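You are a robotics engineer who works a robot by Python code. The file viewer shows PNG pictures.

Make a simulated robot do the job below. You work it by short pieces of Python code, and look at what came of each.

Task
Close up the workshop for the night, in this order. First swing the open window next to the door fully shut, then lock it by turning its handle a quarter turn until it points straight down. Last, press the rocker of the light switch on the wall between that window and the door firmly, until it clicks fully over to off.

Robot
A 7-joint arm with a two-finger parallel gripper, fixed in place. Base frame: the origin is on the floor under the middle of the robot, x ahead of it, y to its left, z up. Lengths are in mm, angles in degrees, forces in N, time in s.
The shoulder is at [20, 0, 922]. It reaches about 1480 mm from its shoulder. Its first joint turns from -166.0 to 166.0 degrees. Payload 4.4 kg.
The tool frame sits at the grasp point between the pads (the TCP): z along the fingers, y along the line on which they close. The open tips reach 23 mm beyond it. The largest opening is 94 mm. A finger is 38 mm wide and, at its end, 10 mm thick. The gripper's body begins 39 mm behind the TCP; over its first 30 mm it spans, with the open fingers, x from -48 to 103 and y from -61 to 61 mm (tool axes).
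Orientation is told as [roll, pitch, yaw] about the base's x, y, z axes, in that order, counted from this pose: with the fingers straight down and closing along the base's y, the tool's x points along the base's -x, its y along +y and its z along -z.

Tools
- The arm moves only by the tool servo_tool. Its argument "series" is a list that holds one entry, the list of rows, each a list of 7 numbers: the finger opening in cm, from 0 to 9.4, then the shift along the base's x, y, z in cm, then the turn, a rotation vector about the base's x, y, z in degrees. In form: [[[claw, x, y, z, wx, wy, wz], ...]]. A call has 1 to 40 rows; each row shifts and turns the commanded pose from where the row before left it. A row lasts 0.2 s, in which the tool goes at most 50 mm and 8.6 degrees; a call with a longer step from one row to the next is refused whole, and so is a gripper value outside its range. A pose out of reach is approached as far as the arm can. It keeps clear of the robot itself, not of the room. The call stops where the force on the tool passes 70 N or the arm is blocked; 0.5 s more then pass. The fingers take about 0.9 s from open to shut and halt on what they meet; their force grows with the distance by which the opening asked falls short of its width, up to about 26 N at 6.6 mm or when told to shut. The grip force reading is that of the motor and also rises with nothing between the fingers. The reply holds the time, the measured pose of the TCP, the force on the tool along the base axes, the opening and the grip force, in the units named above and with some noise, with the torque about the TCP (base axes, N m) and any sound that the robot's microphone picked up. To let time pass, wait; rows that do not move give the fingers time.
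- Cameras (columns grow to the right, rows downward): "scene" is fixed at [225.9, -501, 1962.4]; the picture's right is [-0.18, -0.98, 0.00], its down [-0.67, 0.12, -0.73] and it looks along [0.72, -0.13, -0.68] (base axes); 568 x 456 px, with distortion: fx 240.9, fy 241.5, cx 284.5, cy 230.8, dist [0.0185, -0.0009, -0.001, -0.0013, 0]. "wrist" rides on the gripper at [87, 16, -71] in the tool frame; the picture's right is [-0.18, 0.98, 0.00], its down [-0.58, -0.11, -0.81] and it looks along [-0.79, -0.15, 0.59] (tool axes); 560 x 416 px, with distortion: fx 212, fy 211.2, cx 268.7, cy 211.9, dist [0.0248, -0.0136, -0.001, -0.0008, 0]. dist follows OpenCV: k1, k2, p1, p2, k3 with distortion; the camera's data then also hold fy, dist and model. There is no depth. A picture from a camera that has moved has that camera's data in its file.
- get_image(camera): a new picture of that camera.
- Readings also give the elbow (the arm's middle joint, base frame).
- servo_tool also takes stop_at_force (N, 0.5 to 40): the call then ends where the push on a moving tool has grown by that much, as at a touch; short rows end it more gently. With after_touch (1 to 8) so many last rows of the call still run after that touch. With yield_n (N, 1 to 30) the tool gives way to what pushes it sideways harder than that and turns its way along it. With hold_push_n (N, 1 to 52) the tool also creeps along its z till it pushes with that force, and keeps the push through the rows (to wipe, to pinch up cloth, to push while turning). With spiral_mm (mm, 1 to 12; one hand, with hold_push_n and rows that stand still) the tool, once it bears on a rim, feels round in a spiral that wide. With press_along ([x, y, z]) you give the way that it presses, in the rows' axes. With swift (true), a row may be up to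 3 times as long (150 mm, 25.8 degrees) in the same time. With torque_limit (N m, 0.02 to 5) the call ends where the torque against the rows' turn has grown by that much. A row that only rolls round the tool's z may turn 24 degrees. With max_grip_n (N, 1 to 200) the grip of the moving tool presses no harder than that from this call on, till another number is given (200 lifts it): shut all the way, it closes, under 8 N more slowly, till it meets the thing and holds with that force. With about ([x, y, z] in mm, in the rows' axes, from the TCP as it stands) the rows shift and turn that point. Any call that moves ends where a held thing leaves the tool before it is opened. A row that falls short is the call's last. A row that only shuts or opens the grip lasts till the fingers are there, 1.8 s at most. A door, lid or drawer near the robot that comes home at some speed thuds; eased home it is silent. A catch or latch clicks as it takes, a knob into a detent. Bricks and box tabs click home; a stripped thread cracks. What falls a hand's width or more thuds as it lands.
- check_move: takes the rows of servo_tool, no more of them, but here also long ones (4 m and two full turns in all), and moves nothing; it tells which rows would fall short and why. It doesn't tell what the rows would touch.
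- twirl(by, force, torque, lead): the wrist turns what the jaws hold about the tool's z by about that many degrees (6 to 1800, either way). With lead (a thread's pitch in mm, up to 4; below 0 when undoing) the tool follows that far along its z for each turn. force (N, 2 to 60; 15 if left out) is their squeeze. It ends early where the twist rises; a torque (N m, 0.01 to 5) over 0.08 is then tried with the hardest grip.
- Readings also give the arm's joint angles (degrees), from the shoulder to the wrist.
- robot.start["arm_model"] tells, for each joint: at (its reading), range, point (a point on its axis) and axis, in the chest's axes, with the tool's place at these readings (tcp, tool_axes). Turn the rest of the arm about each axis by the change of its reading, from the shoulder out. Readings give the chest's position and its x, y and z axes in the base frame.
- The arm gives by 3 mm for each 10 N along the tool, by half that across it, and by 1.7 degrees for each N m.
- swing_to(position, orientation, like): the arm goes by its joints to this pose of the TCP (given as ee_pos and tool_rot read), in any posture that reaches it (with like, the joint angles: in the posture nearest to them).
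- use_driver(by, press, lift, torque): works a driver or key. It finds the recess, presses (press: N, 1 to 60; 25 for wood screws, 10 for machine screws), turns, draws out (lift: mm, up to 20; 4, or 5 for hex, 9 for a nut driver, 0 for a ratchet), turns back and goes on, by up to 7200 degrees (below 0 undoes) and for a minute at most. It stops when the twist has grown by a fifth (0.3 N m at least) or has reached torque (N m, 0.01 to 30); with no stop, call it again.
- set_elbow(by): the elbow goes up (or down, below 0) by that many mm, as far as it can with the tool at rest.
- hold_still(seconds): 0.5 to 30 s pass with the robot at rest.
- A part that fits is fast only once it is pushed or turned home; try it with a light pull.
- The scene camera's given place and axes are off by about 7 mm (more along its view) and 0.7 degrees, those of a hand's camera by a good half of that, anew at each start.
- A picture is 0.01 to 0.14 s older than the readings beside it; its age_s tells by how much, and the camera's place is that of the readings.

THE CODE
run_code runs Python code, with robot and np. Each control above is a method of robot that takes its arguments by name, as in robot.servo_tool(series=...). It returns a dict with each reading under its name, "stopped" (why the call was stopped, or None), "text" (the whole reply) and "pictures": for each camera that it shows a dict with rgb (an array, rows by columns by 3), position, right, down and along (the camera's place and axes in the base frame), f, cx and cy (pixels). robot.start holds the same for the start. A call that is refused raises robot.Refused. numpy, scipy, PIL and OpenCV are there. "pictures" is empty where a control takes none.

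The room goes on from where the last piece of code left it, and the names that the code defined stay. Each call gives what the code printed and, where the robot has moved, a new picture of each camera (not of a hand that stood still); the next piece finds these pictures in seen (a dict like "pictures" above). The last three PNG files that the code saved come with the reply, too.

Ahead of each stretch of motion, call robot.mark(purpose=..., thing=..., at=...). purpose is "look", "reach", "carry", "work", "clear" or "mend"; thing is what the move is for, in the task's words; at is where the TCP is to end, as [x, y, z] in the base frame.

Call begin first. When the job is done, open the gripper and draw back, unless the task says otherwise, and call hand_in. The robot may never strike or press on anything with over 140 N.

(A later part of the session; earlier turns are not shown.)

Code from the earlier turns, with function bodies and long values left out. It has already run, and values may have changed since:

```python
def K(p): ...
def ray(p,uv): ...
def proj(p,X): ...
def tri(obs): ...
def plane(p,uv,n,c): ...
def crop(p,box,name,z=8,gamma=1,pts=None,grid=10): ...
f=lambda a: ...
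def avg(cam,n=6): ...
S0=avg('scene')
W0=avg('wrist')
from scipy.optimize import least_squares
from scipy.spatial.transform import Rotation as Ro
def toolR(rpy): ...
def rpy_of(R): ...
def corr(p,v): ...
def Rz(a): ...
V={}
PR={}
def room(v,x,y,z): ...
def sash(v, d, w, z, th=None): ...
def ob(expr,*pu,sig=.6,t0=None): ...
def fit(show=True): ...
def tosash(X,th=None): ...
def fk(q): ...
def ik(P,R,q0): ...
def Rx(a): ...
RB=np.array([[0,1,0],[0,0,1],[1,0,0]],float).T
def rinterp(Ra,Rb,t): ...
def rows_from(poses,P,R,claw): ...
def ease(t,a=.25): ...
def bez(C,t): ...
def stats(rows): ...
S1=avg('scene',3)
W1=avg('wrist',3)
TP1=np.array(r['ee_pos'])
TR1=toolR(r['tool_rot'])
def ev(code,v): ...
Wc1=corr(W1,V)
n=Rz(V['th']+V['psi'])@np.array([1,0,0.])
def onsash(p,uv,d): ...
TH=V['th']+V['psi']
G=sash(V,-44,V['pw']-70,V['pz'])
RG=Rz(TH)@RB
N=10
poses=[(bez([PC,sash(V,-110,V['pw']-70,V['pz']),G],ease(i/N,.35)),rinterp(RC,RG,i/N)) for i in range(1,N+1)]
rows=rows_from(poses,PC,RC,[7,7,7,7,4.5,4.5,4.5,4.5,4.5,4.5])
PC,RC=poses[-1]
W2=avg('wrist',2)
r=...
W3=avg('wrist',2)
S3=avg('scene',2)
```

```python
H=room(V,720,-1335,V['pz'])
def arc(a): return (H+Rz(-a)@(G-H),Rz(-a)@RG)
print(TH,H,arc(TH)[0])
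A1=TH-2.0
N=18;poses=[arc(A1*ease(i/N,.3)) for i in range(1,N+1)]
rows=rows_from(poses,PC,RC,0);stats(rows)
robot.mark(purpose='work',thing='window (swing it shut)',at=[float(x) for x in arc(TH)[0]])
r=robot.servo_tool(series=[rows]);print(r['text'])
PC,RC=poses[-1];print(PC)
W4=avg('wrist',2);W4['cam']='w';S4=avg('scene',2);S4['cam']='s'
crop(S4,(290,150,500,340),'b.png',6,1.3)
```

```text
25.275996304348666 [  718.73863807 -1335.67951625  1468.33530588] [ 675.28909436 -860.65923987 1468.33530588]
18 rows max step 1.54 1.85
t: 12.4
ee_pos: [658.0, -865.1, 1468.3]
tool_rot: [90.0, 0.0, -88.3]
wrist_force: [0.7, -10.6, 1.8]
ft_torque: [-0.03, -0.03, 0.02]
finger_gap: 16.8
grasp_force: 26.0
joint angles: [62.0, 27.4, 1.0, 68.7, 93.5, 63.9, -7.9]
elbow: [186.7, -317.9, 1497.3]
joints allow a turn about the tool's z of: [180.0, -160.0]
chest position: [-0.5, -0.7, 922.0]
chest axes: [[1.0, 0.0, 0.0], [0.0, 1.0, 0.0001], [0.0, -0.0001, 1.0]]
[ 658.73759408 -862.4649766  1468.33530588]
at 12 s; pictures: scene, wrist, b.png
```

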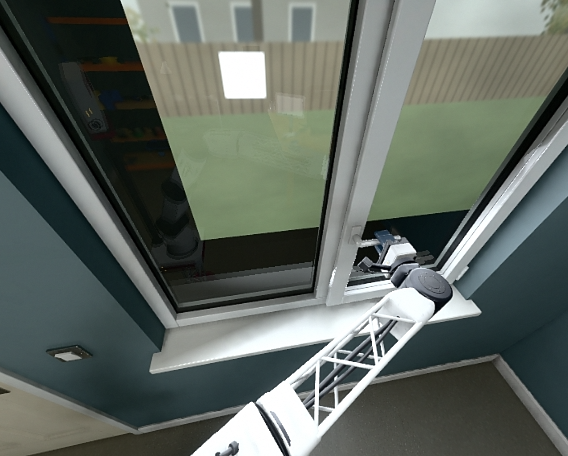

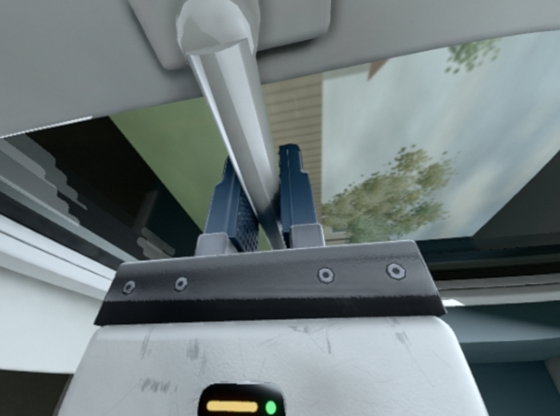

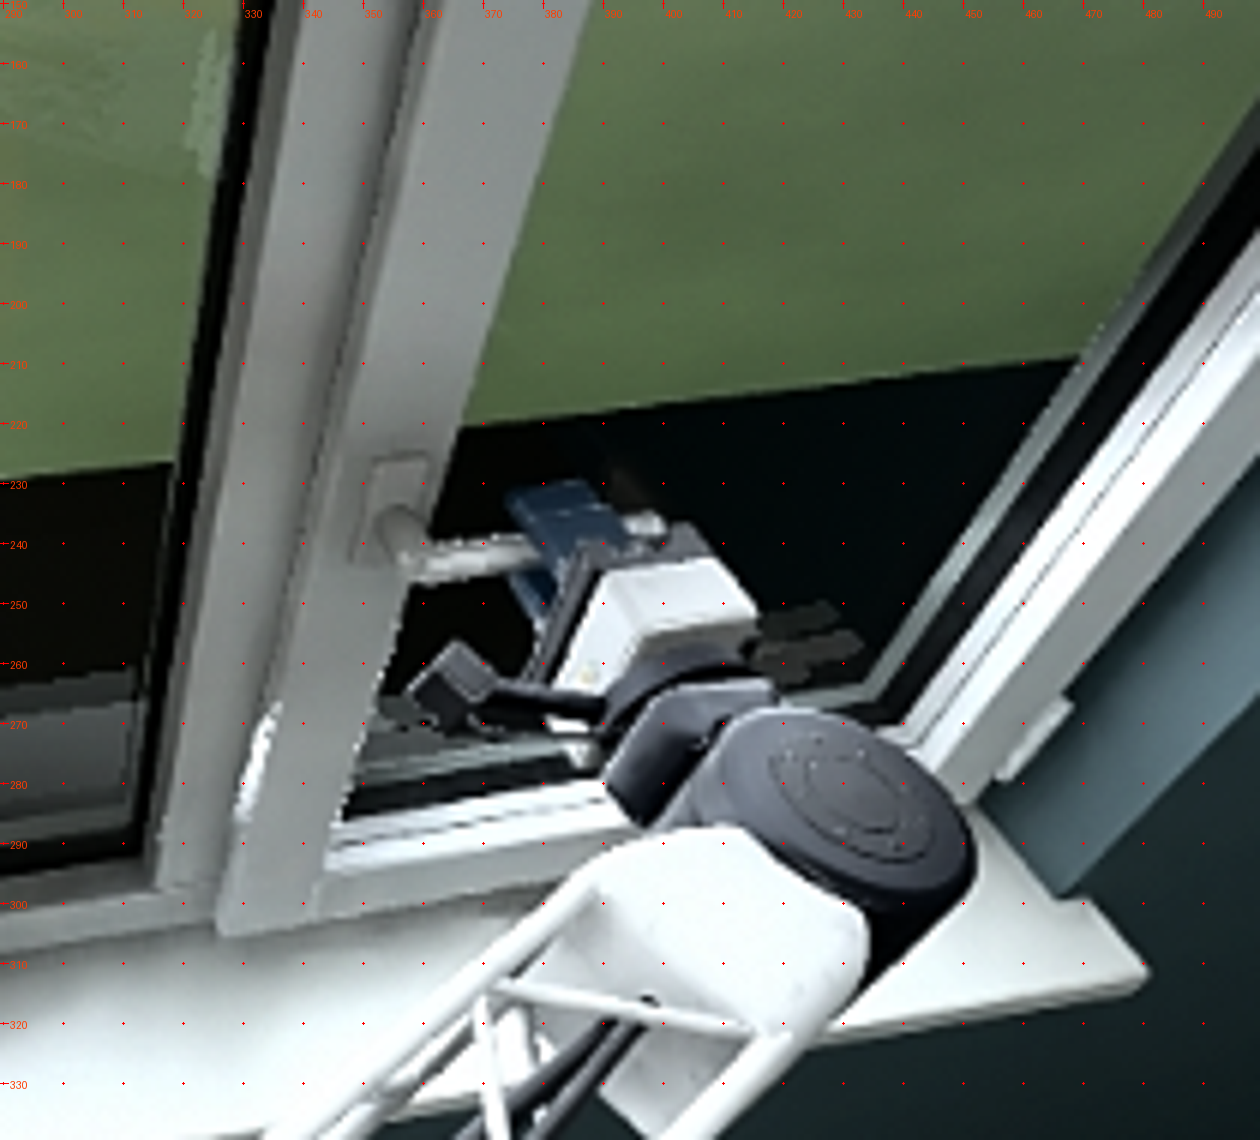

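```python
poses=[]
xs_=[3,6,9,11,13,15,17,19,21,23,25,27,29]
for dx in xs_:
    a=min(A1+dx/16.55*2,TH);p,R=arc(a)
    p=np.array([PC[0]+dx,p[1]-1.9*min(1,dx/6),p[2]]);poses.append((p,R))
rows=rows_from(poses,PC,RC,0);stats(rows)
r=robot.servo_tool(series=[rows],stop_at_force=15);print(r['text'])
W5=avg('wrist',2);W5['cam']='w';S5=avg('scene',2);S5['cam']='s'
crop(S5,(290,150,500,340),'b.png',6,1.3)
```

```text
13 rows max step 0.31 0.36
t: 14.7
ee_pos: [671.1, -863.4, 1468.1]
tool_rot: [90.0, 0.0, -89.8]
wrist_force: [-2.7, 2.2, -0.1]
ft_torque: [0.06, 0.01, -0.23]
finger_gap: 16.8
grasp_force: 26.2
joint angles: [61.3, 27.4, 1.1, 68.5, 93.8, 61.7, -8.0]
elbow: [192.4, -317.1, 1494.4]
joints allow a turn about the tool's z of: [180.0, -160.0]
chest position: [-0.5, -0.6, 922.0]
chest axes: [[1.0, 0.0, 0.0], [0.0, 1.0, 0.0], [0.0, 0.0, 1.0]]
stopped in row 9: the force on the tool changed by as much as was asked; the commanded pose now lies on the row's line, as far along as the tool got
at 15 s; pictures: scene, wrist, b.png
```

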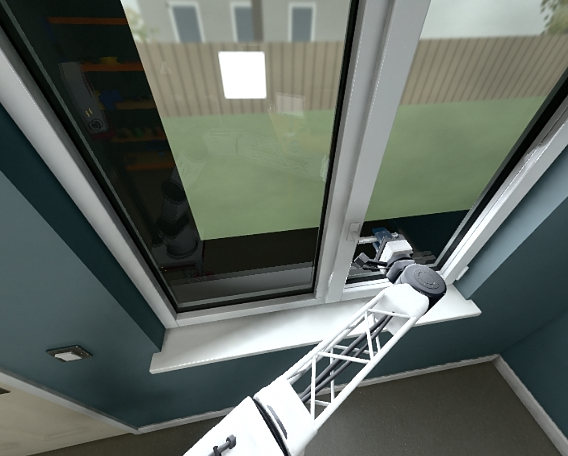

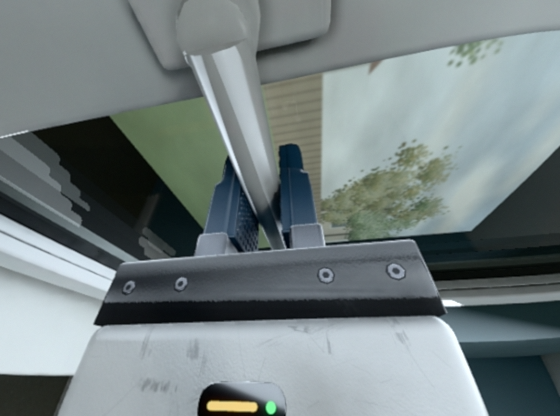

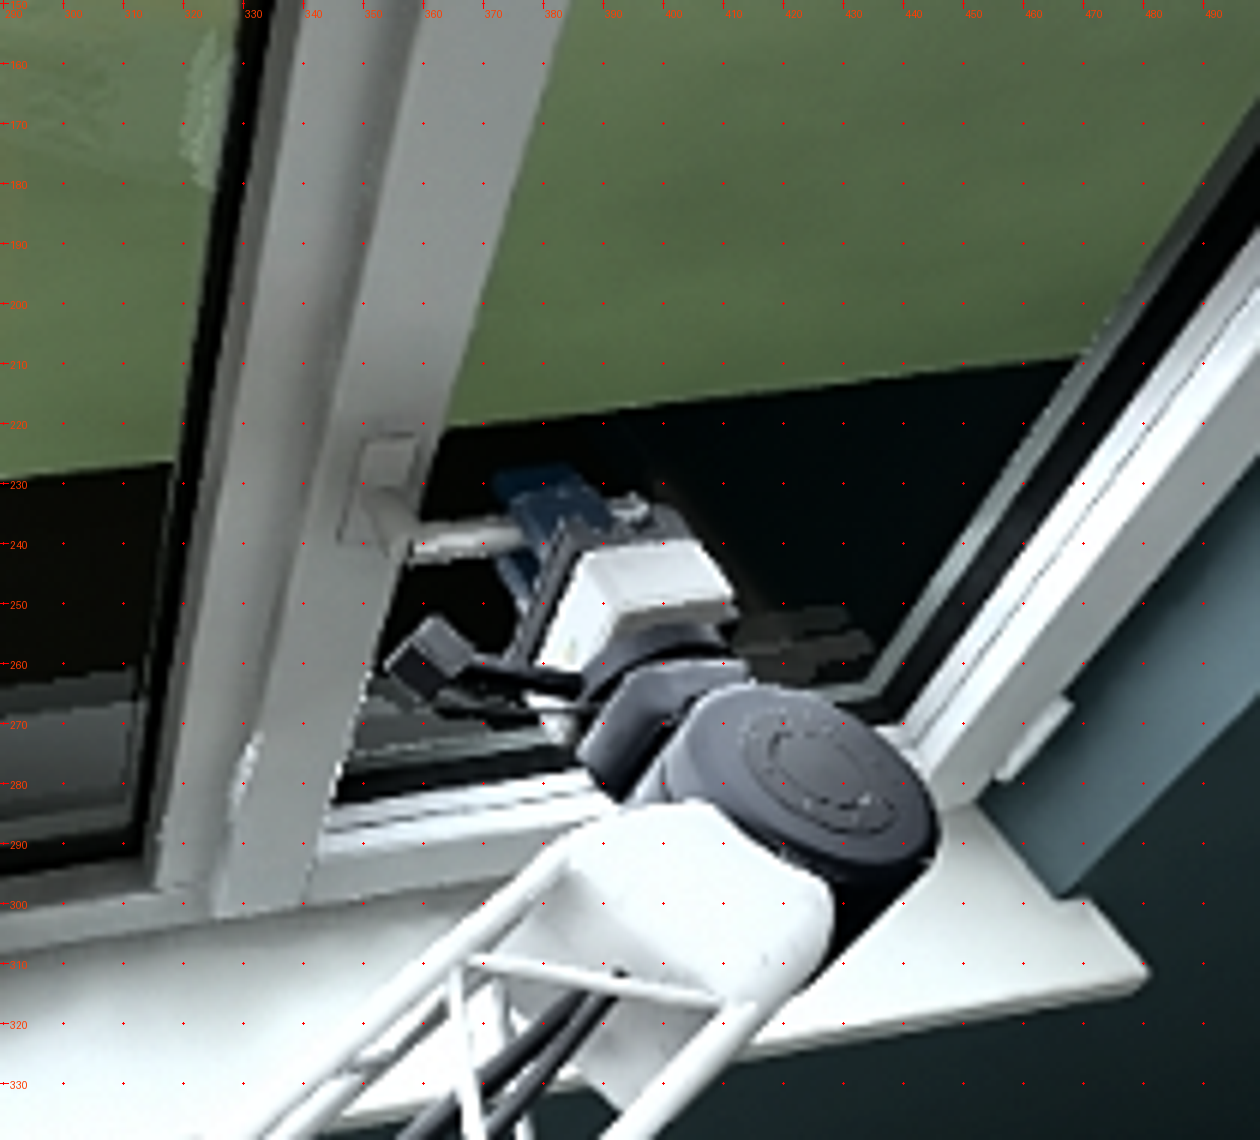

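```python
crop(W5,(140,0,340,120),'a.png',7,1.2)
crop(W3,(140,0,340,120),'b.png',7,1.2)
Wc2=corr(W2,V)
print(tri([(Wc1,(224.5,80)),(Wc2,(163,72))]),tri([(Wc1,(297,65)),(Wc2,(328,36))]))
for uv1,uv2 in [((224.5,80),(163,72)),((297,65),(328,36)),((243.8,76.5),(185.3,55)),((265.3,71.5),(246.5,39.5))]:
    print(tosash(tri([(Wc1,uv1),(Wc2,uv2)])[0]))
```

```text
(array([ 488. , -860. , 1433.1]), [array([-0.,  0.]), array([-0., -0.])]) (array([ 480.3, -861.5, 1503. ]), [array([0.3, 0.4]), array([-0.6, -1.1])])
[  -6.1  534.5 1433.1]
[ -13.7  536.4 1503. ]
[ -38.8  546.2 1458.5]
[ -39.9  546.8 1476.8]
at 15 s; pictures: a.png, b.png
```

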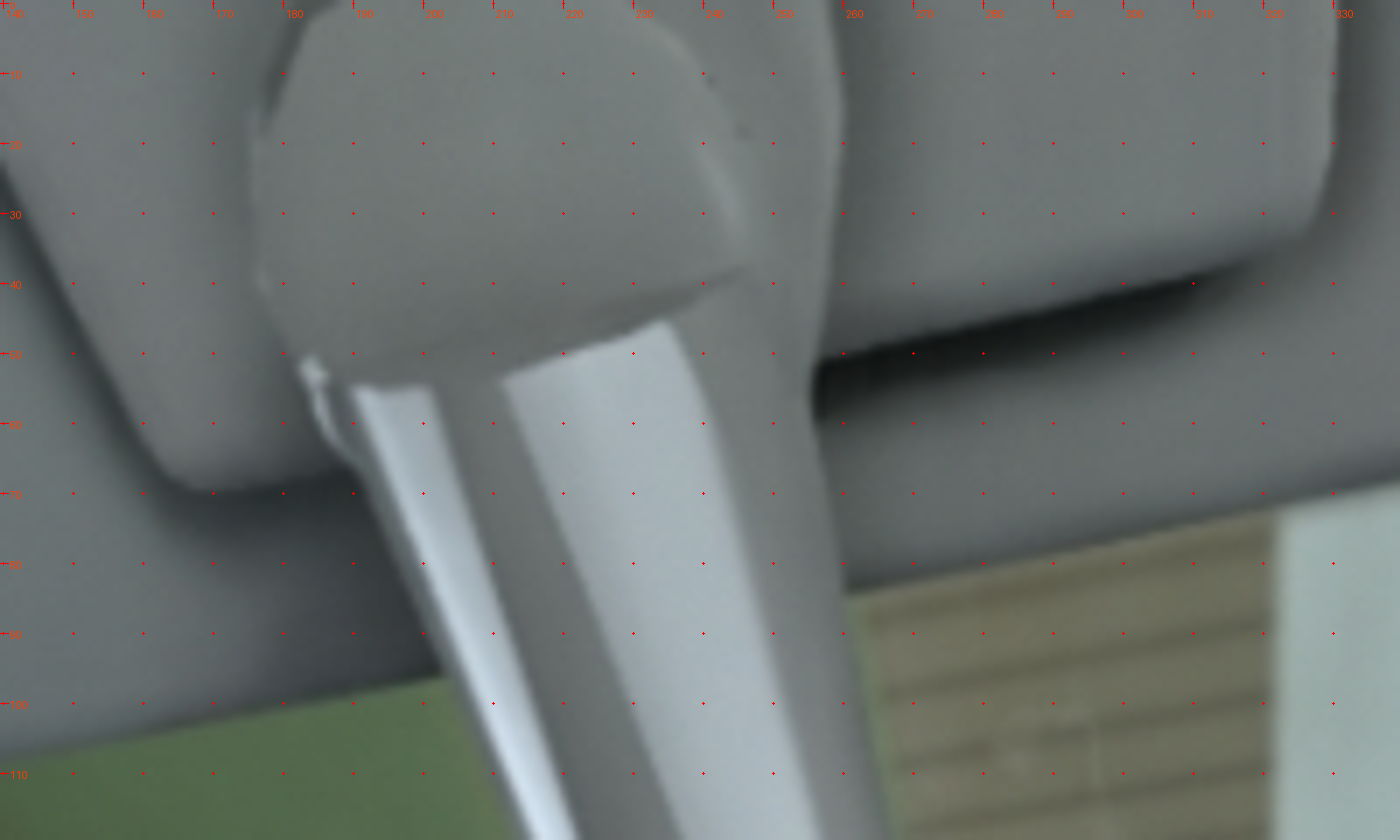

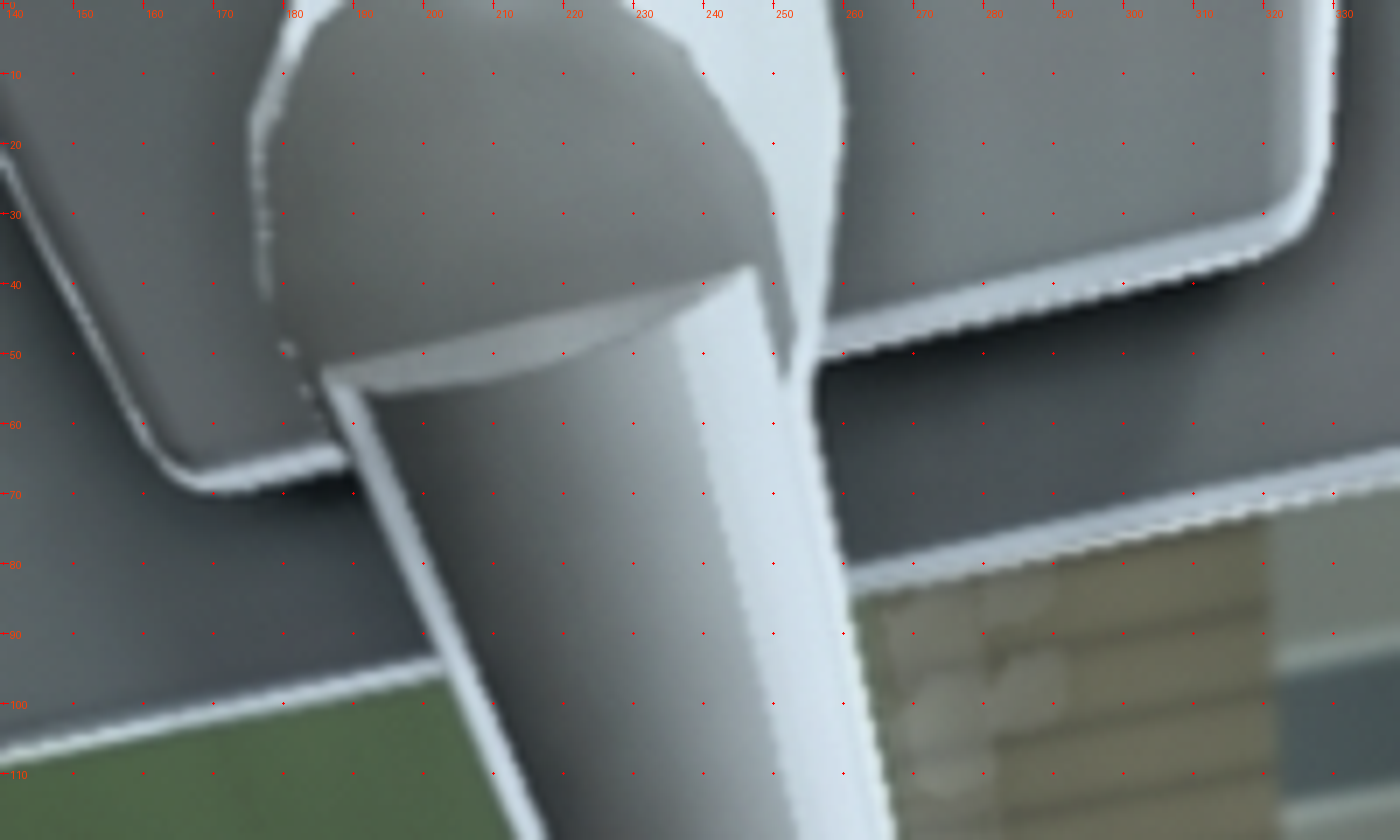

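```python
Wc3=corr(W3,V)
for d in (-41,-44):
    pts=np.array([onsash(Wc3,uv,d) for uv in [(186,3),(179,20),(178.5,40),(182,53),(229,0),(238,7),(248,24),(252,42),(252,52)]])[:,1:]
    o=least_squares(lambda x:np.hypot(*(pts-x[:2]).T)-x[2],[550,1468,10]);print(d,o.x,tosash([475.8,-924.4,1467.7]))
robot.mark(purpose='work',thing='window (press it fully shut)',at=[674,-863.5,1468])
r=robot.servo_tool(series=[[[0,.2,0,0,0,0,0]]*3+[[0,.1,0,0,0,0,0]]+[[0,0,0,0,0,0,0]]*2]);print(r['text'])
```

```text
-41 [ 547.83790742 1468.80276257    9.9062729 ] [ -44.6  481.4 1467.7]
-44 [ 548.53803017 1469.58734504    9.49513335] [ -44.6  481.4 1467.7]
t: 15.9
ee_pos: [671.3, -863.4, 1468.1]
tool_rot: [89.9, 0.0, -89.8]
wrist_force: [-17.2, 5.4, -0.1]
mean force: [-17.43, 4.62, 0.41]
ft_torque: [0.05, 0.01, 0.24]
finger_gap: 16.8
grasp_force: 25.9
joint angles: [61.2, 27.4, 1.1, 68.4, 93.7, 61.6, -7.9]
elbow: [192.4, -317.1, 1494.4]
joints allow a turn about the tool's z of: [180.0, -160.0]
chest position: [-0.6, -0.6, 922.0]
chest axes: [[1.0, 0.0, 0.0002], [0.0, 1.0, 0.0], [-0.0002, 0.0, 1.0]]
at 16 s; pictures: scene, wrist
```

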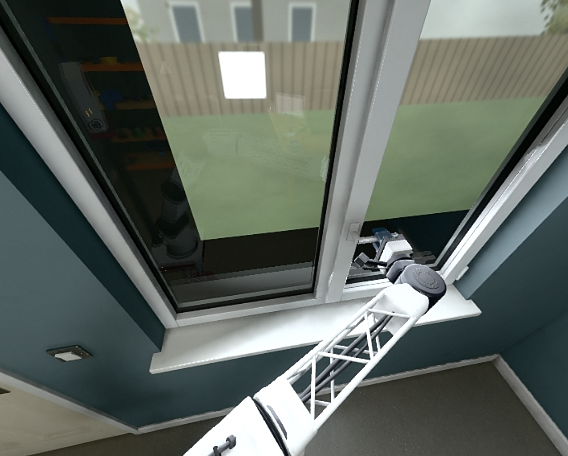

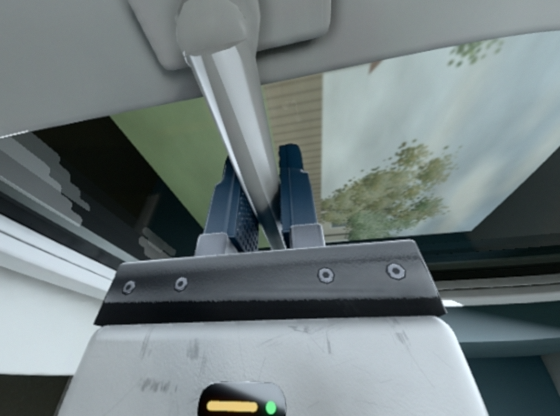

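```python
N=20;ang=np.diff([90*ease(i/N,.3) for i in range(N+1)])
rows=[[0,0,(0.04 if i<2 else 0),0,float(a),0,0] for i,a in enumerate(ang)]
print(ang.max())
robot.mark(purpose='work',thing='window handle (quarter turn to straight down)',at=[671.3,-796.7,1401.6])
r=robot.servo_tool(series=[rows],about=[0,66.8,0],torque_limit=3.5);print(r['text'])
W6=avg('wrist',2);W6['cam']='w';S6=avg('scene',2);S6['cam']='s'
crop(S6,(290,180,460,330),'b.png',7,1.0)
```

```text
6.428571428571438
t: 20.3
ee_pos: [673.1, -799.5, 1399.6]
tool_rot: [84.0, 88.5, -96.1]
wrist_force: [-14.7, -13.4, -2.0]
ft_torque: [-0.87, 0.04, -0.05]
finger_gap: 18.6
grasp_force: 26.2
joint angles: [59.2, 22.2, 2.9, 80.5, 99.0, 60.2, 70.5]
elbow: [182.2, -268.6, 1522.6]
joints allow a turn about the tool's z of: [100.0, -240.0]
chest position: [-0.6, -0.7, 922.0]
chest axes: [[1.0, 0.0, 0.0001], [0.0, 1.0, 0.0002], [-0.0001, -0.0002, 1.0]]
at 20 s; pictures: scene, wrist, b.png
```

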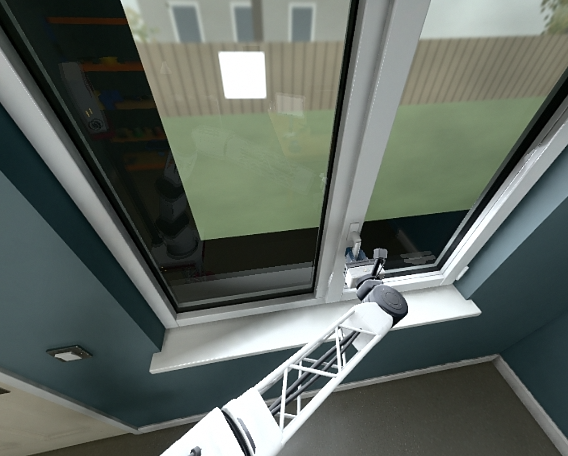

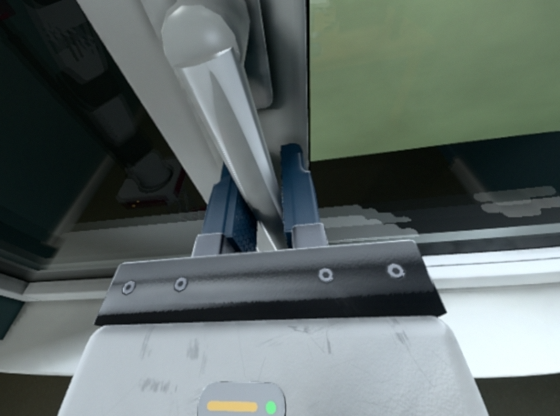

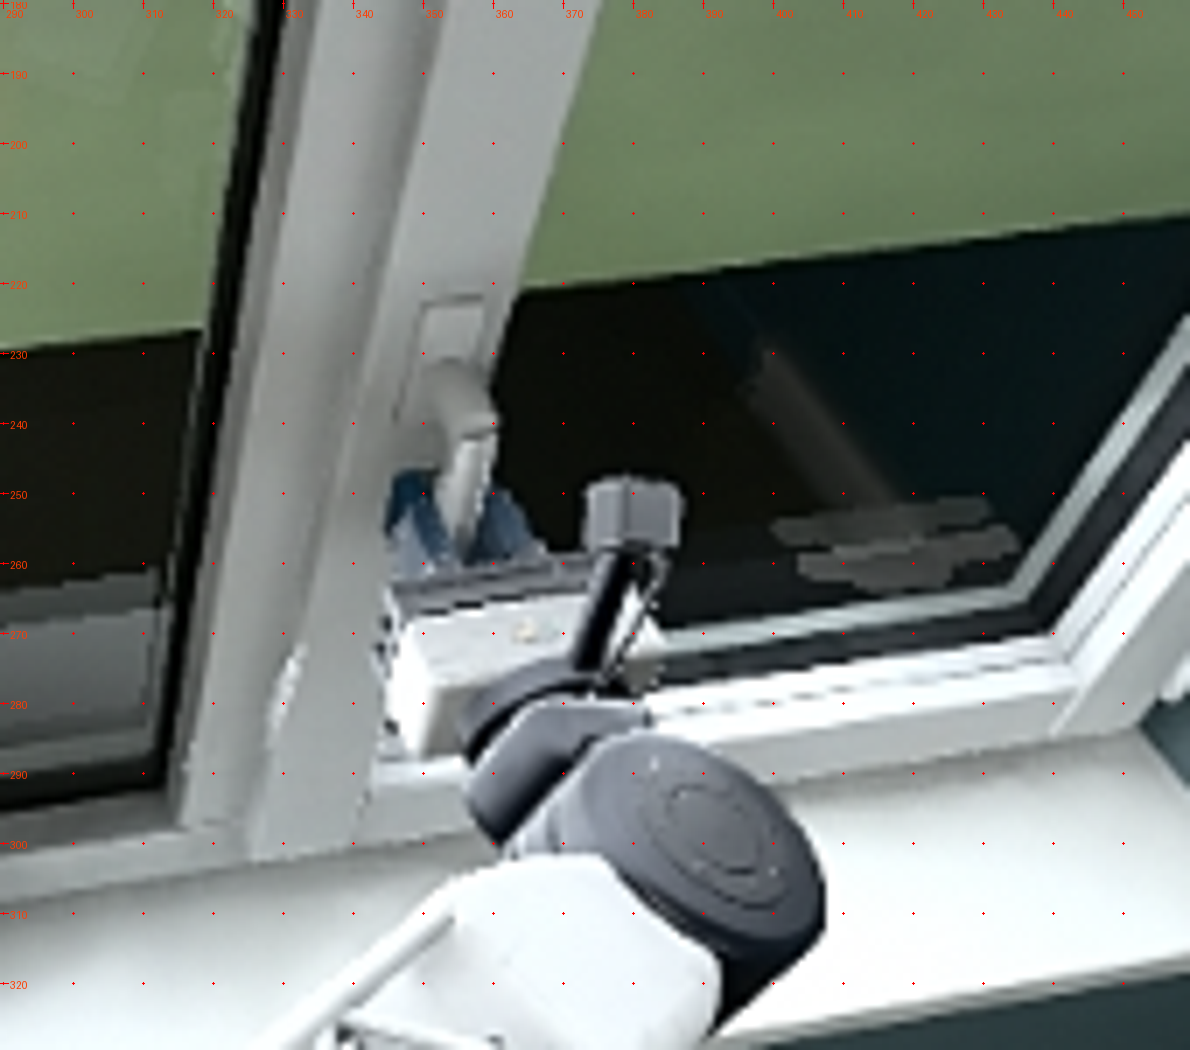

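```python
crop(W6,(140,0,340,260),'a.png',5,.8)
crop(W3,(140,0,340,260),'b.png',5,.8)
print(Ro.from_matrix(toolR(r['tool_rot'])@(Rx(90)@RB).T).as_rotvec(degrees=True))
```

```text
[-1.49164564  0.15809448 -0.09999429]
at 20 s; pictures: a.png, b.png
```

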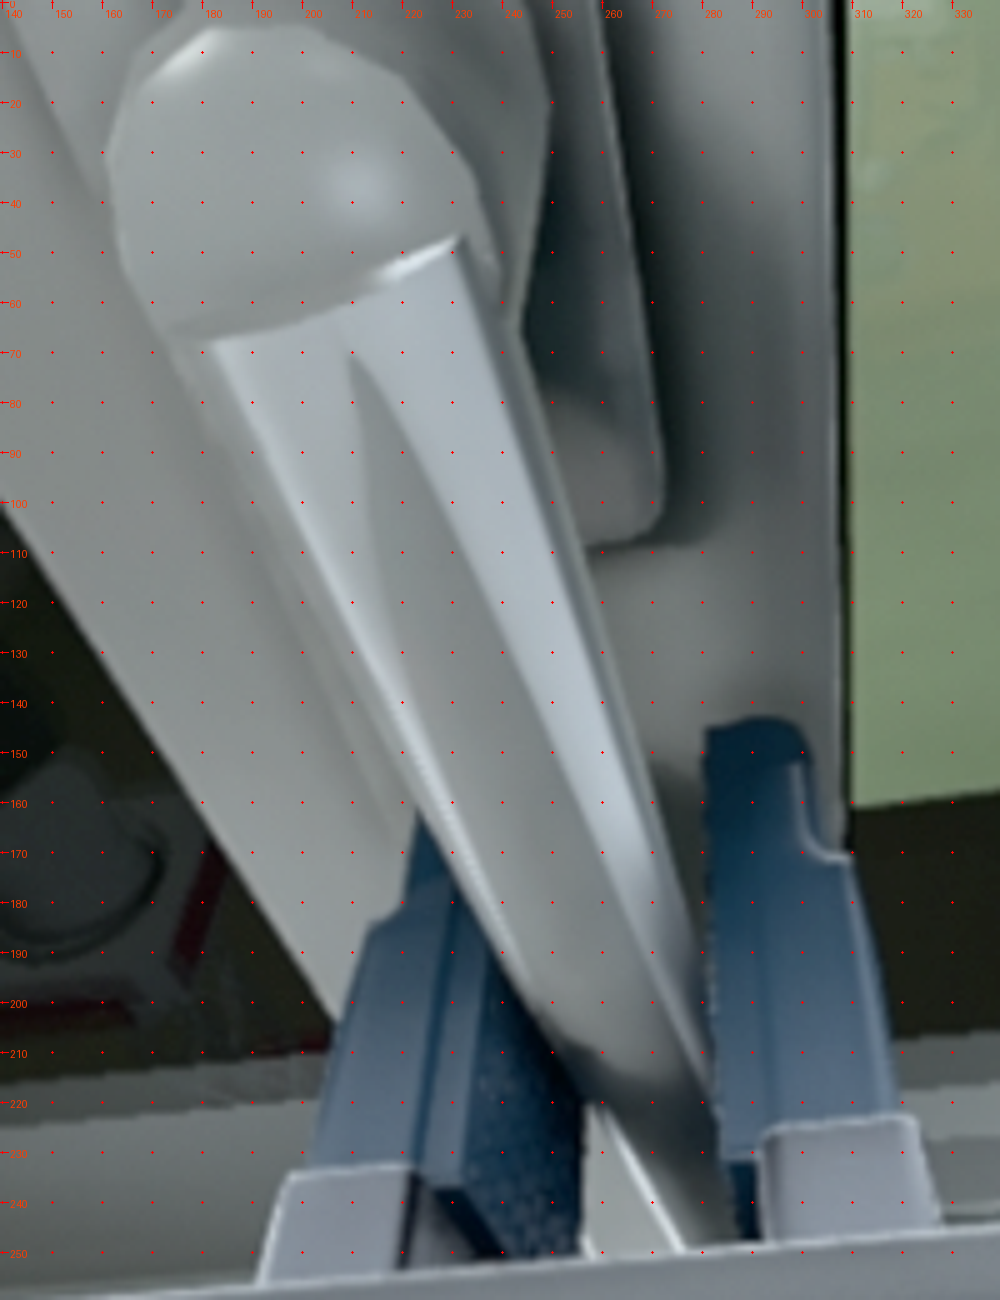

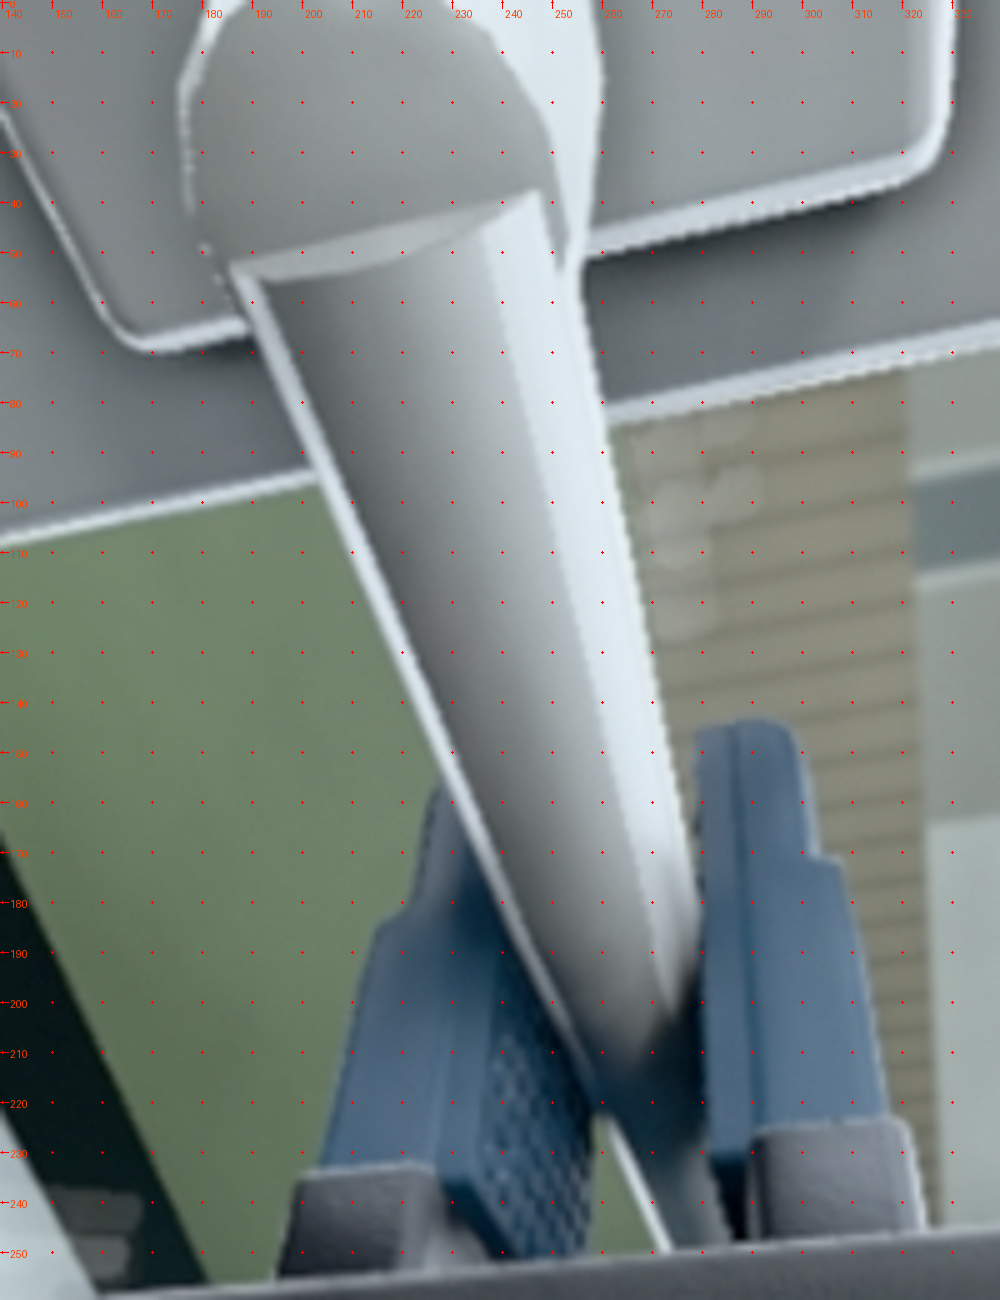

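```python
Wc6=corr(W6,V)
def vang(p,a,b,x=673):
    A=plane(p,a,(1,0,0),x);B=plane(p,b,(1,0,0),x);d=B-A
    return round(float(np.degrees(np.arctan2(d[1],-d[2]))),2),A.round(1),B.round(1)
print('lever R',vang(Wc6,(246,73),(274,166)))
print('lever L',vang(Wc6,(223.5,161),(255,218)))
print('stile R',vang(Wc6,(306,2),(307.3,150),716))
print('mullion L',vang(Wc6,(140,100),(206,202),735))
pts=np.array([plane(Wc6,uv,(1,0,0),673.5) for uv in [(181,5),(168,15),(161,31),(163.5,51),(200,5),(220,15),(234,34),(239,56)]])[:,1:]
print(least_squares(lambda x:np.hypot(*(pts-x[:2]).T)-x[2],[-796,1468,10]).x)
for a,b in [((257,68),(277,170)),((189,62),(247,195))]:
    A=onsash(Wc3,a,-42);B=onsash(Wc3,b,-42);d=B-A;print(np.degrees(np.arctan2(d[2],-d[1])))
```

```text
lever R (-4.61, array([ 673. , -803.7, 1459.2]), array([ 673. , -806.7, 1422.7]))
lever L (-5.1, array([ 673. , -786.2, 1428.8]), array([ 673. , -790. , 1385.3]))
stile R (0.67, array([ 716. , -825.7, 1463.6]), array([ 716. , -824.9, 1394.7]))
mullion L (0.15, array([ 735. , -726.9, 1433.2]), array([ 735. , -726.7, 1333.2]))
[-792.7172511  1465.43944747   10.40128751]
-0.8636900445994546
0.48885997571109246
at 20 s; pictures: none, as the robot has not moved
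```

```python
robot.mark(purpose='work',thing='window handle (quarter turn to straight down)',at=[673,-793.5,1399.5])
w=np.array([.2,.3,.3,.2])
rows=[[0,0,float(.76*k),float(-.03*k),float(3.5*k),0,0] for k in w]
r=robot.servo_tool(series=[rows]);print(r['text'])
W7=avg('wrist',3);W7['cam']='w';Wc7=corr(W7,V)
crop(W7,(140,0,340,260),'a.png',5,.8)
print(Ro.from_matrix(toolR(r['tool_rot'])@(Rx(90)@RB).T).as_rotvec(degrees=True))
```

```text
t: 21.8
ee_pos: [672.1, -793.2, 1398.5]
tool_rot: [-74.9, 88.4, 104.9]
wrist_force: [-15.2, -20.1, 0.4]
ft_torque: [-1.07, 0.23, -0.11]
finger_gap: 17.4
grasp_force: 25.6
joint angles: [59.0, 21.8, 2.9, 81.1, 98.9, 60.0, 73.5]
elbow: [181.7, -267.7, 1520.9]
joints allow a turn about the tool's z of: [90.0, -250.0]
chest position: [-0.6, -0.8, 922.0]
chest axes: [[1.0, 0.0, 0.0001], [0.0, 1.0, 0.0002], [-0.0001, -0.0002, 1.0]]
heard: thud
[ 1.54548211  0.41411068 -0.199987  ]
at 22 s; pictures: scene, wrist, a.png
```

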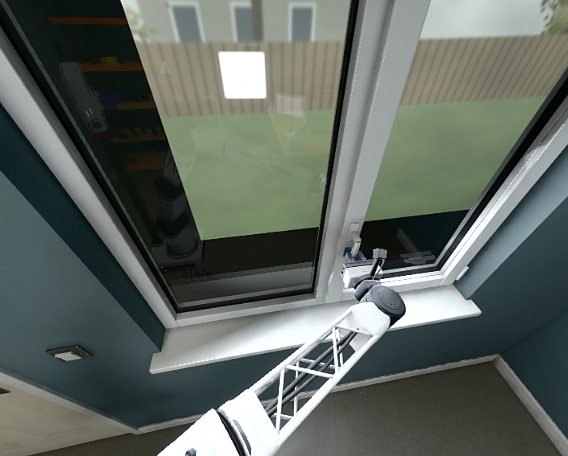

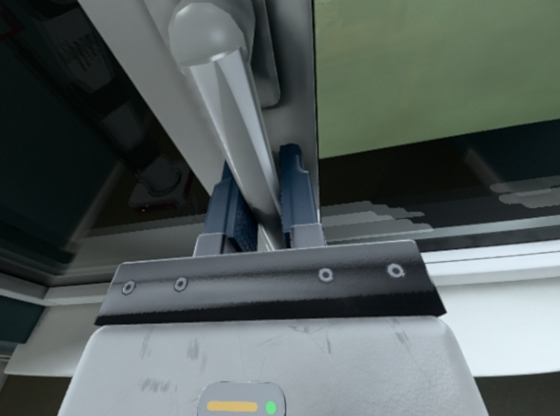

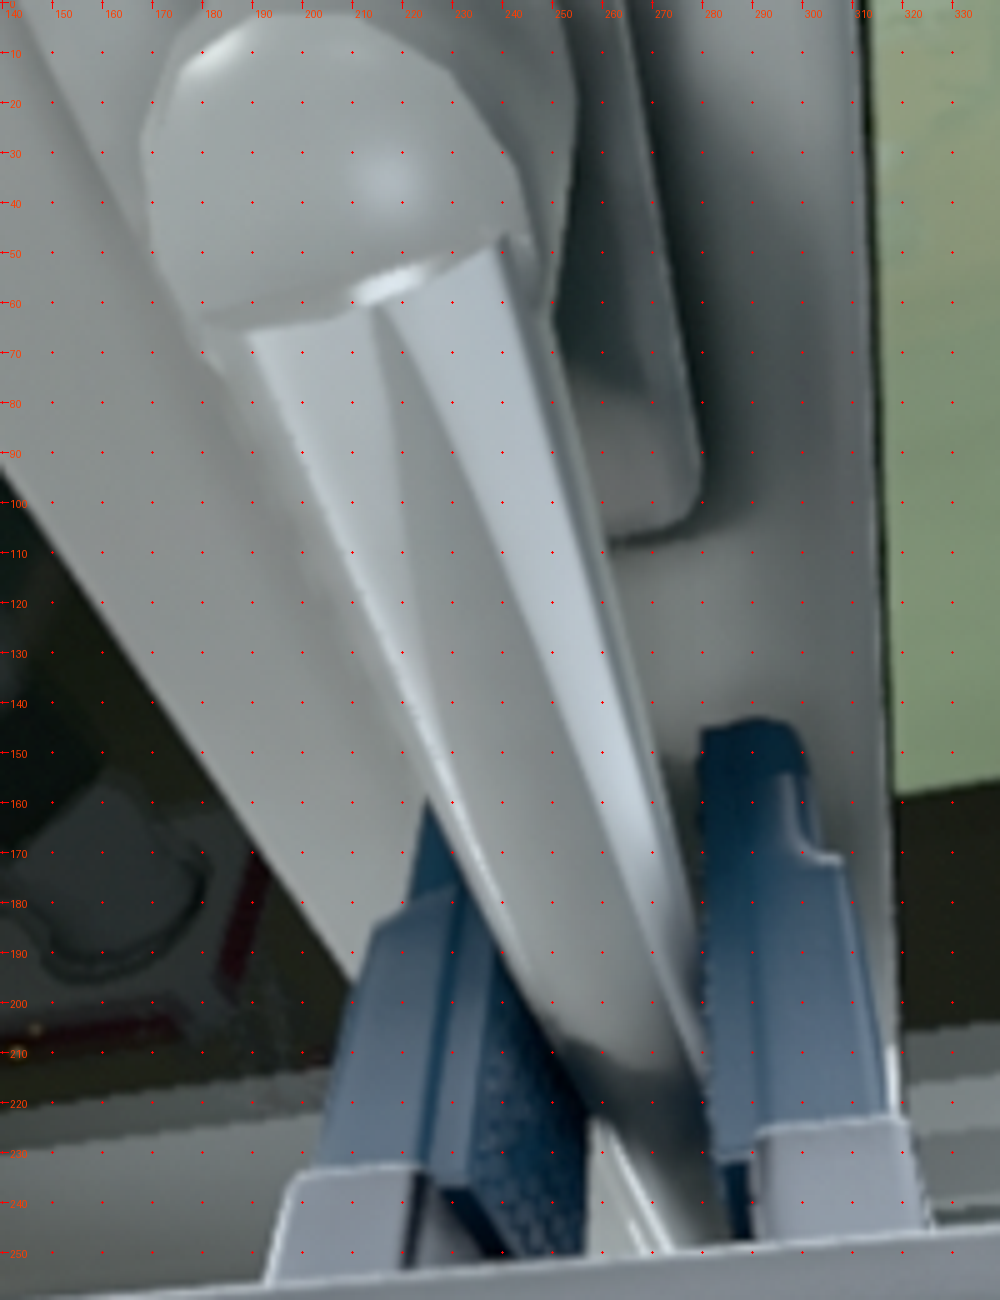

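```python
print('lever R',vang(Wc7,(252,74),(273,158)))
print('lever L',vang(Wc7,(225,160),(256.5,221)))
print('stile R',vang(Wc7,(310,2),(317.5,160),716))
S7=avg('scene',6);S7['cam']='s'
crop(S7,(35,335,105,372),'a.png',18,.8,grid=5)
crop(W0,(422,58,492,95),'b.png',18,.8,grid=5)
crop(S7,(0,300,200,456),'c.png',6,.8)
```

```text
lever R (0.31, array([ 673. , -801.5, 1458.4]), array([ 673. , -801.3, 1427.4]))
lever L (-0.88, array([ 673. , -782. , 1430.6]), array([ 673. , -782.7, 1384. ]))
stile R (-0.25, array([ 716. , -823. , 1461.4]), array([ 716. , -823.3, 1384.1]))
at 22 s; pictures: a.png, b.png, c.png
```

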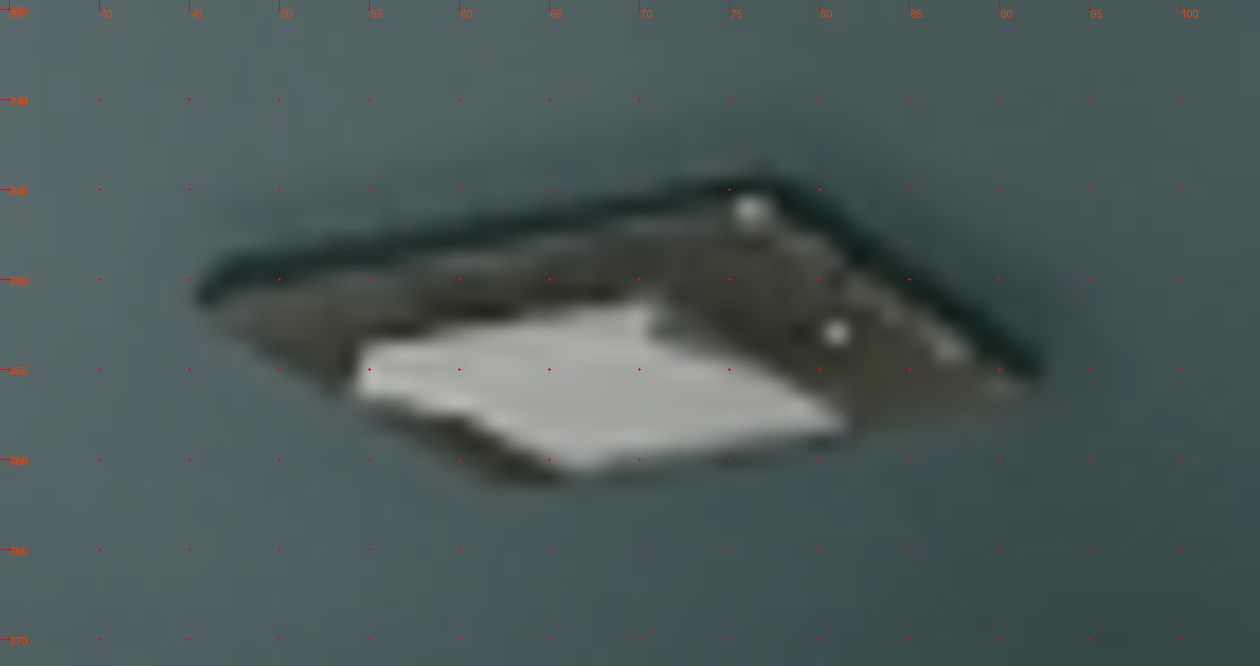

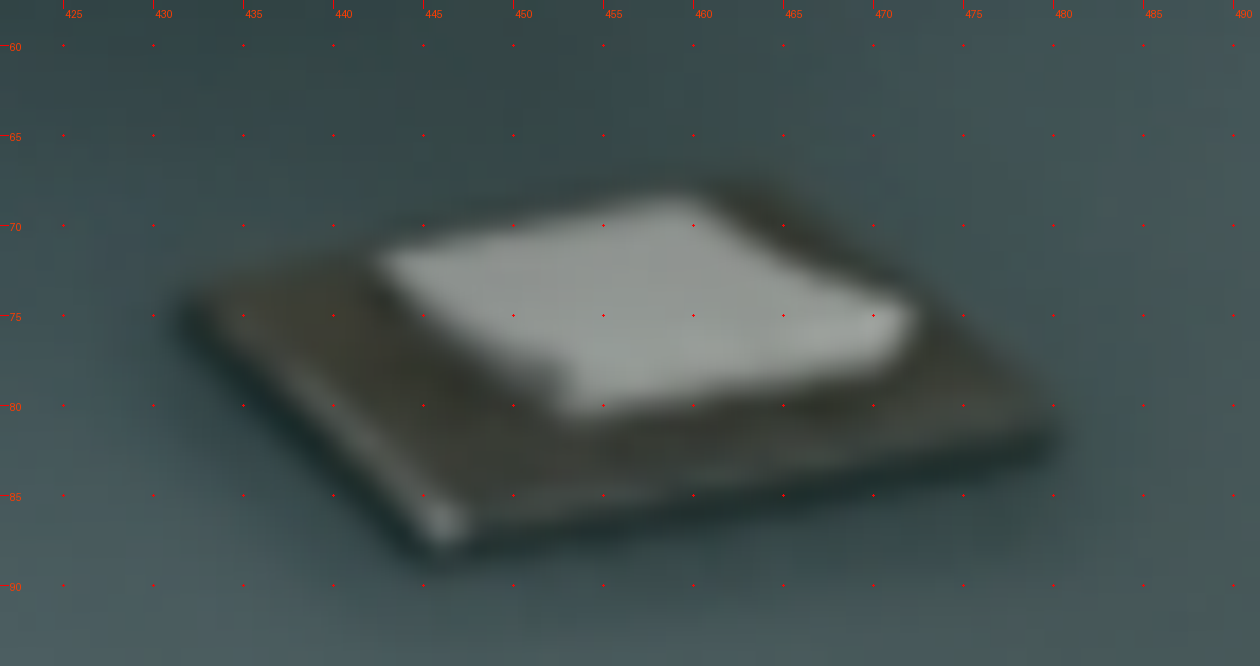

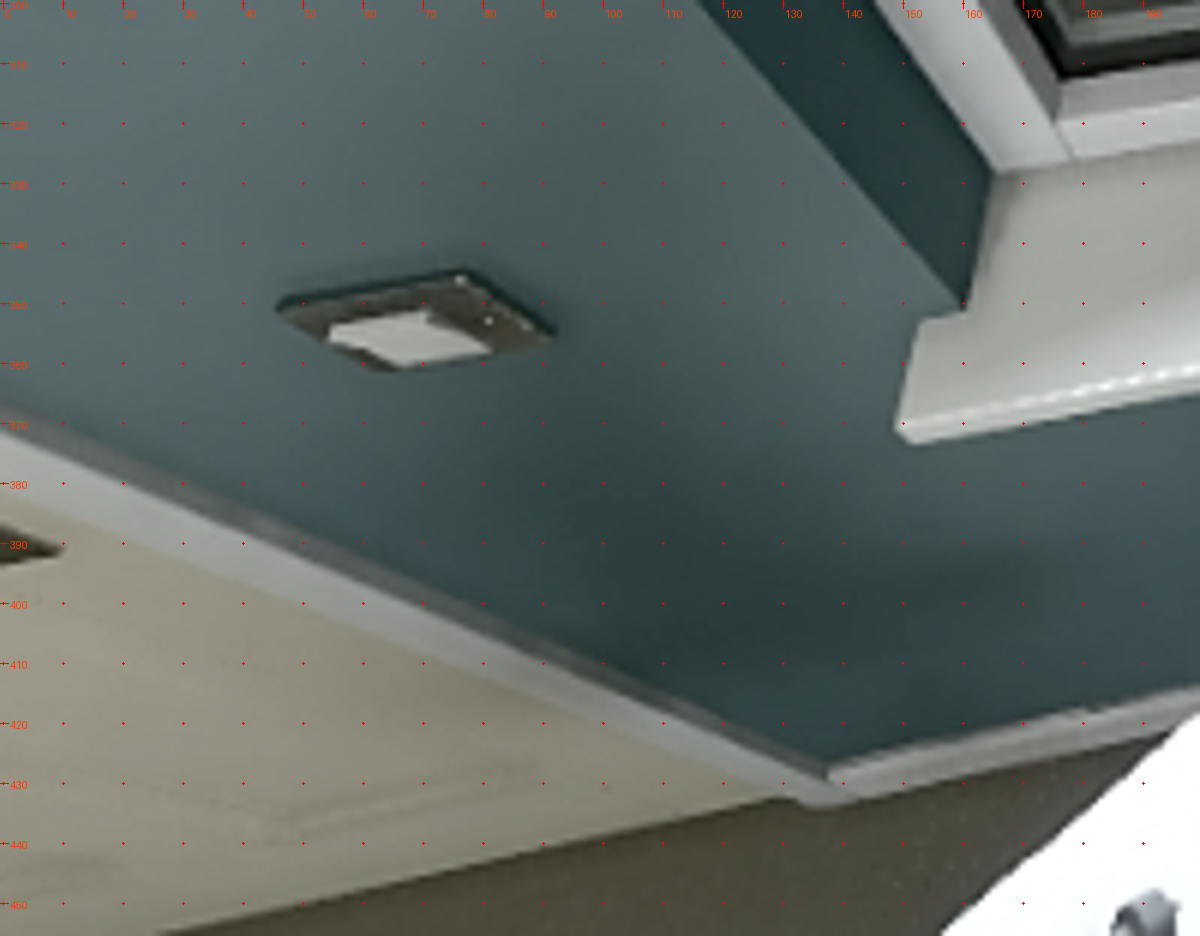

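```python
Sc=corr(S0,V);Wc=corr(W0,V)
for x in (640,644):
  print([plane(Sc,uv,(1,0,0),x).round(0) for uv in [(45.5,351.7),(76.5,346),(92,356.5),(62,361.8)]])
qn=np.array(r['joint angles'])
def Ry(a): return Ro.from_euler('y',a,degrees=True).as_matrix()
RD=Rx(90)@RB
for yaw in (0,15,30):
  for ph in (0,10,20,30):
    R=Rz(yaw)@Ry(ph)@RD
    out=[]
    for P in ([560,105,1175],[612,105,1155]):
        best=min((ik(np.array(P,float),R,np.array(q,float)) for q in ([-10,-20,20,140,150,50,30],[-10,-20,20,140,0,-50,170],[0,-20,20,140,120,50,40])),key=lambda z:round(z[1],0)+.001*np.abs(z[0]-qn).sum())
        out.append((best[0].round(0).tolist(),round(best[1],1)))
    print(yaw,ph,out)
```

```text
[array([ 640.,  139., 1187.]), array([ 640.,   56., 1190.]), array([ 640.,   55., 1105.]), array([ 640.,  141., 1105.])]
[array([ 644.,  146., 1180.]), array([ 644.,   62., 1182.]), array([ 644.,   61., 1097.]), array([ 644.,  148., 1097.])]
0 0 [([-16.0, -21.0, 16.0, 139.0, 22.0, -47.0, 164.0], np.float64(0.0)), ([-14.0, -16.0, 18.0, 135.0, 19.0, -49.0, 167.0], np.float64(0.0))]
0 10 [([-16.0, -84.0, 92.0, 94.0, 85.0, -16.0, 98.0], np.float64(0.2)), ([-14.0, -16.0, 15.0, 135.0, 24.0, -36.0, 163.0], np.float64(0.0))]
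0 20 [([-16.0, -66.0, 73.0, 101.0, 98.0, -15.0, 87.0], np.float64(0.1)), ([-14.0, -67.0, 83.0, 92.0, 99.0, -13.0, 86.0], np.float64(0.1))]
0 30 [([-15.0, -45.0, 46.0, 115.0, 108.0, -14.0, 79.0], np.float64(0.1)), ([-13.0, -45.0, 56.0, 106.0, 107.0, -12.0, 79.0], np.float64(0.1))]
15 0 [([-9.0, -71.0, 79.0, 104.0, 164.0, 22.0, 15.0], np.float64(0.6)), ([-8.0, -63.0, 80.0, 99.0, 164.0, 27.0, 14.0], np.float64(0.6))]
15 10 [([-9.0, -48.0, 51.0, 118.0, 164.0, 22.0, 14.0], np.float64(0.4)), ([-8.0, -40.0, 50.0, 115.0, 164.0, 26.0, 13.0], np.float64(0.4))]
15 20 [([-9.0, -24.0, 15.0, 136.0, 162.0, 18.0, 15.0], np.float64(0.0)), ([-8.0, -18.0, 16.0, 133.0, 162.0, 21.0, 15.0], np.float64(0.0))]
15 30 [([-9.0, -24.0, 13.0, 134.0, 130.0, 6.0, 47.0], np.float64(0.0)), ([-8.0, -22.0, 21.0, 127.0, 137.0, 8.0, 39.0], np.float64(0.1))]
30 0 [([-2.0, -21.0, 18.0, 138.0, 143.0, 51.0, 25.0], np.float64(0.0)), ([-2.0, -16.0, 20.0, 133.0, 144.0, 53.0, 23.0], np.float64(0.0))]
30 10 [([-3.0, -21.0, 14.0, 138.0, 134.0, 39.0, 33.0], np.float64(0.0)), ([-2.0, -16.0, 16.0, 134.0, 137.0, 42.0, 30.0], np.float64(0.0))]
30 20 [([-3.0, -20.0, 9.0, 138.0, 120.0, 29.0, 46.0], np.float64(0.0)), ([-3.0, -15.0, 12.0, 134.0, 124.0, 31.0, 42.0], np.float64(0.0))]
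30 30 [([-4.0, -17.0, 4.0, 139.0, 97.0, 22.0, 69.0], np.float64(0.1)), ([-4.0, -12.0, 6.0, 135.0, 103.0, 23.0, 61.0], np.float64(0.1))]
at 22 s; pictures: none, as the robot has not moved
```

```python
robot.mark(purpose='clear',thing='window handle',at=[588,-793,1399])
N=6;dx=np.diff([8.5*ease(i/N,.35) for i in range(N+1)])
rows=[[0,-.5,-.3,0,-3.3,0,0],[4.5,0,0,0,0,0,0]]+[[4.5,-float(d),0,0,0,0,0] for d in dx]
r=robot.servo_tool(series=[rows]);print(r['text'])
W8=avg('wrist',3);W8['cam']='w';S8=avg('scene',3);S8['cam']='s'
crop(W8,(160,0,380,260),'a.png',5,.8)
crop(S8,(290,180,490,330),'b.png',6,1.0)
```

```text
t: 24.0
ee_pos: [587.9, -789.8, 1402.0]
tool_rot: [-96.7, 89.9, 83.3]
wrist_force: [0.5, -0.1, -0.2]
ft_torque: [0.0, 0.04, 0.03]
finger_gap: 45.6
grasp_force: 0.1
joint angles: [63.7, 17.5, 4.3, 85.5, 98.4, 65.0, 71.0]
elbow: [142.0, -245.2, 1540.8]
joints allow a turn about the tool's z of: [100.0, -240.0]
chest position: [-0.5, -0.6, 922.0]
chest axes: [[1.0, 0.0, 0.0], [0.0, 1.0, 0.0], [0.0, 0.0, 1.0]]
at 24 s; pictures: scene, wrist, a.png, b.png
```

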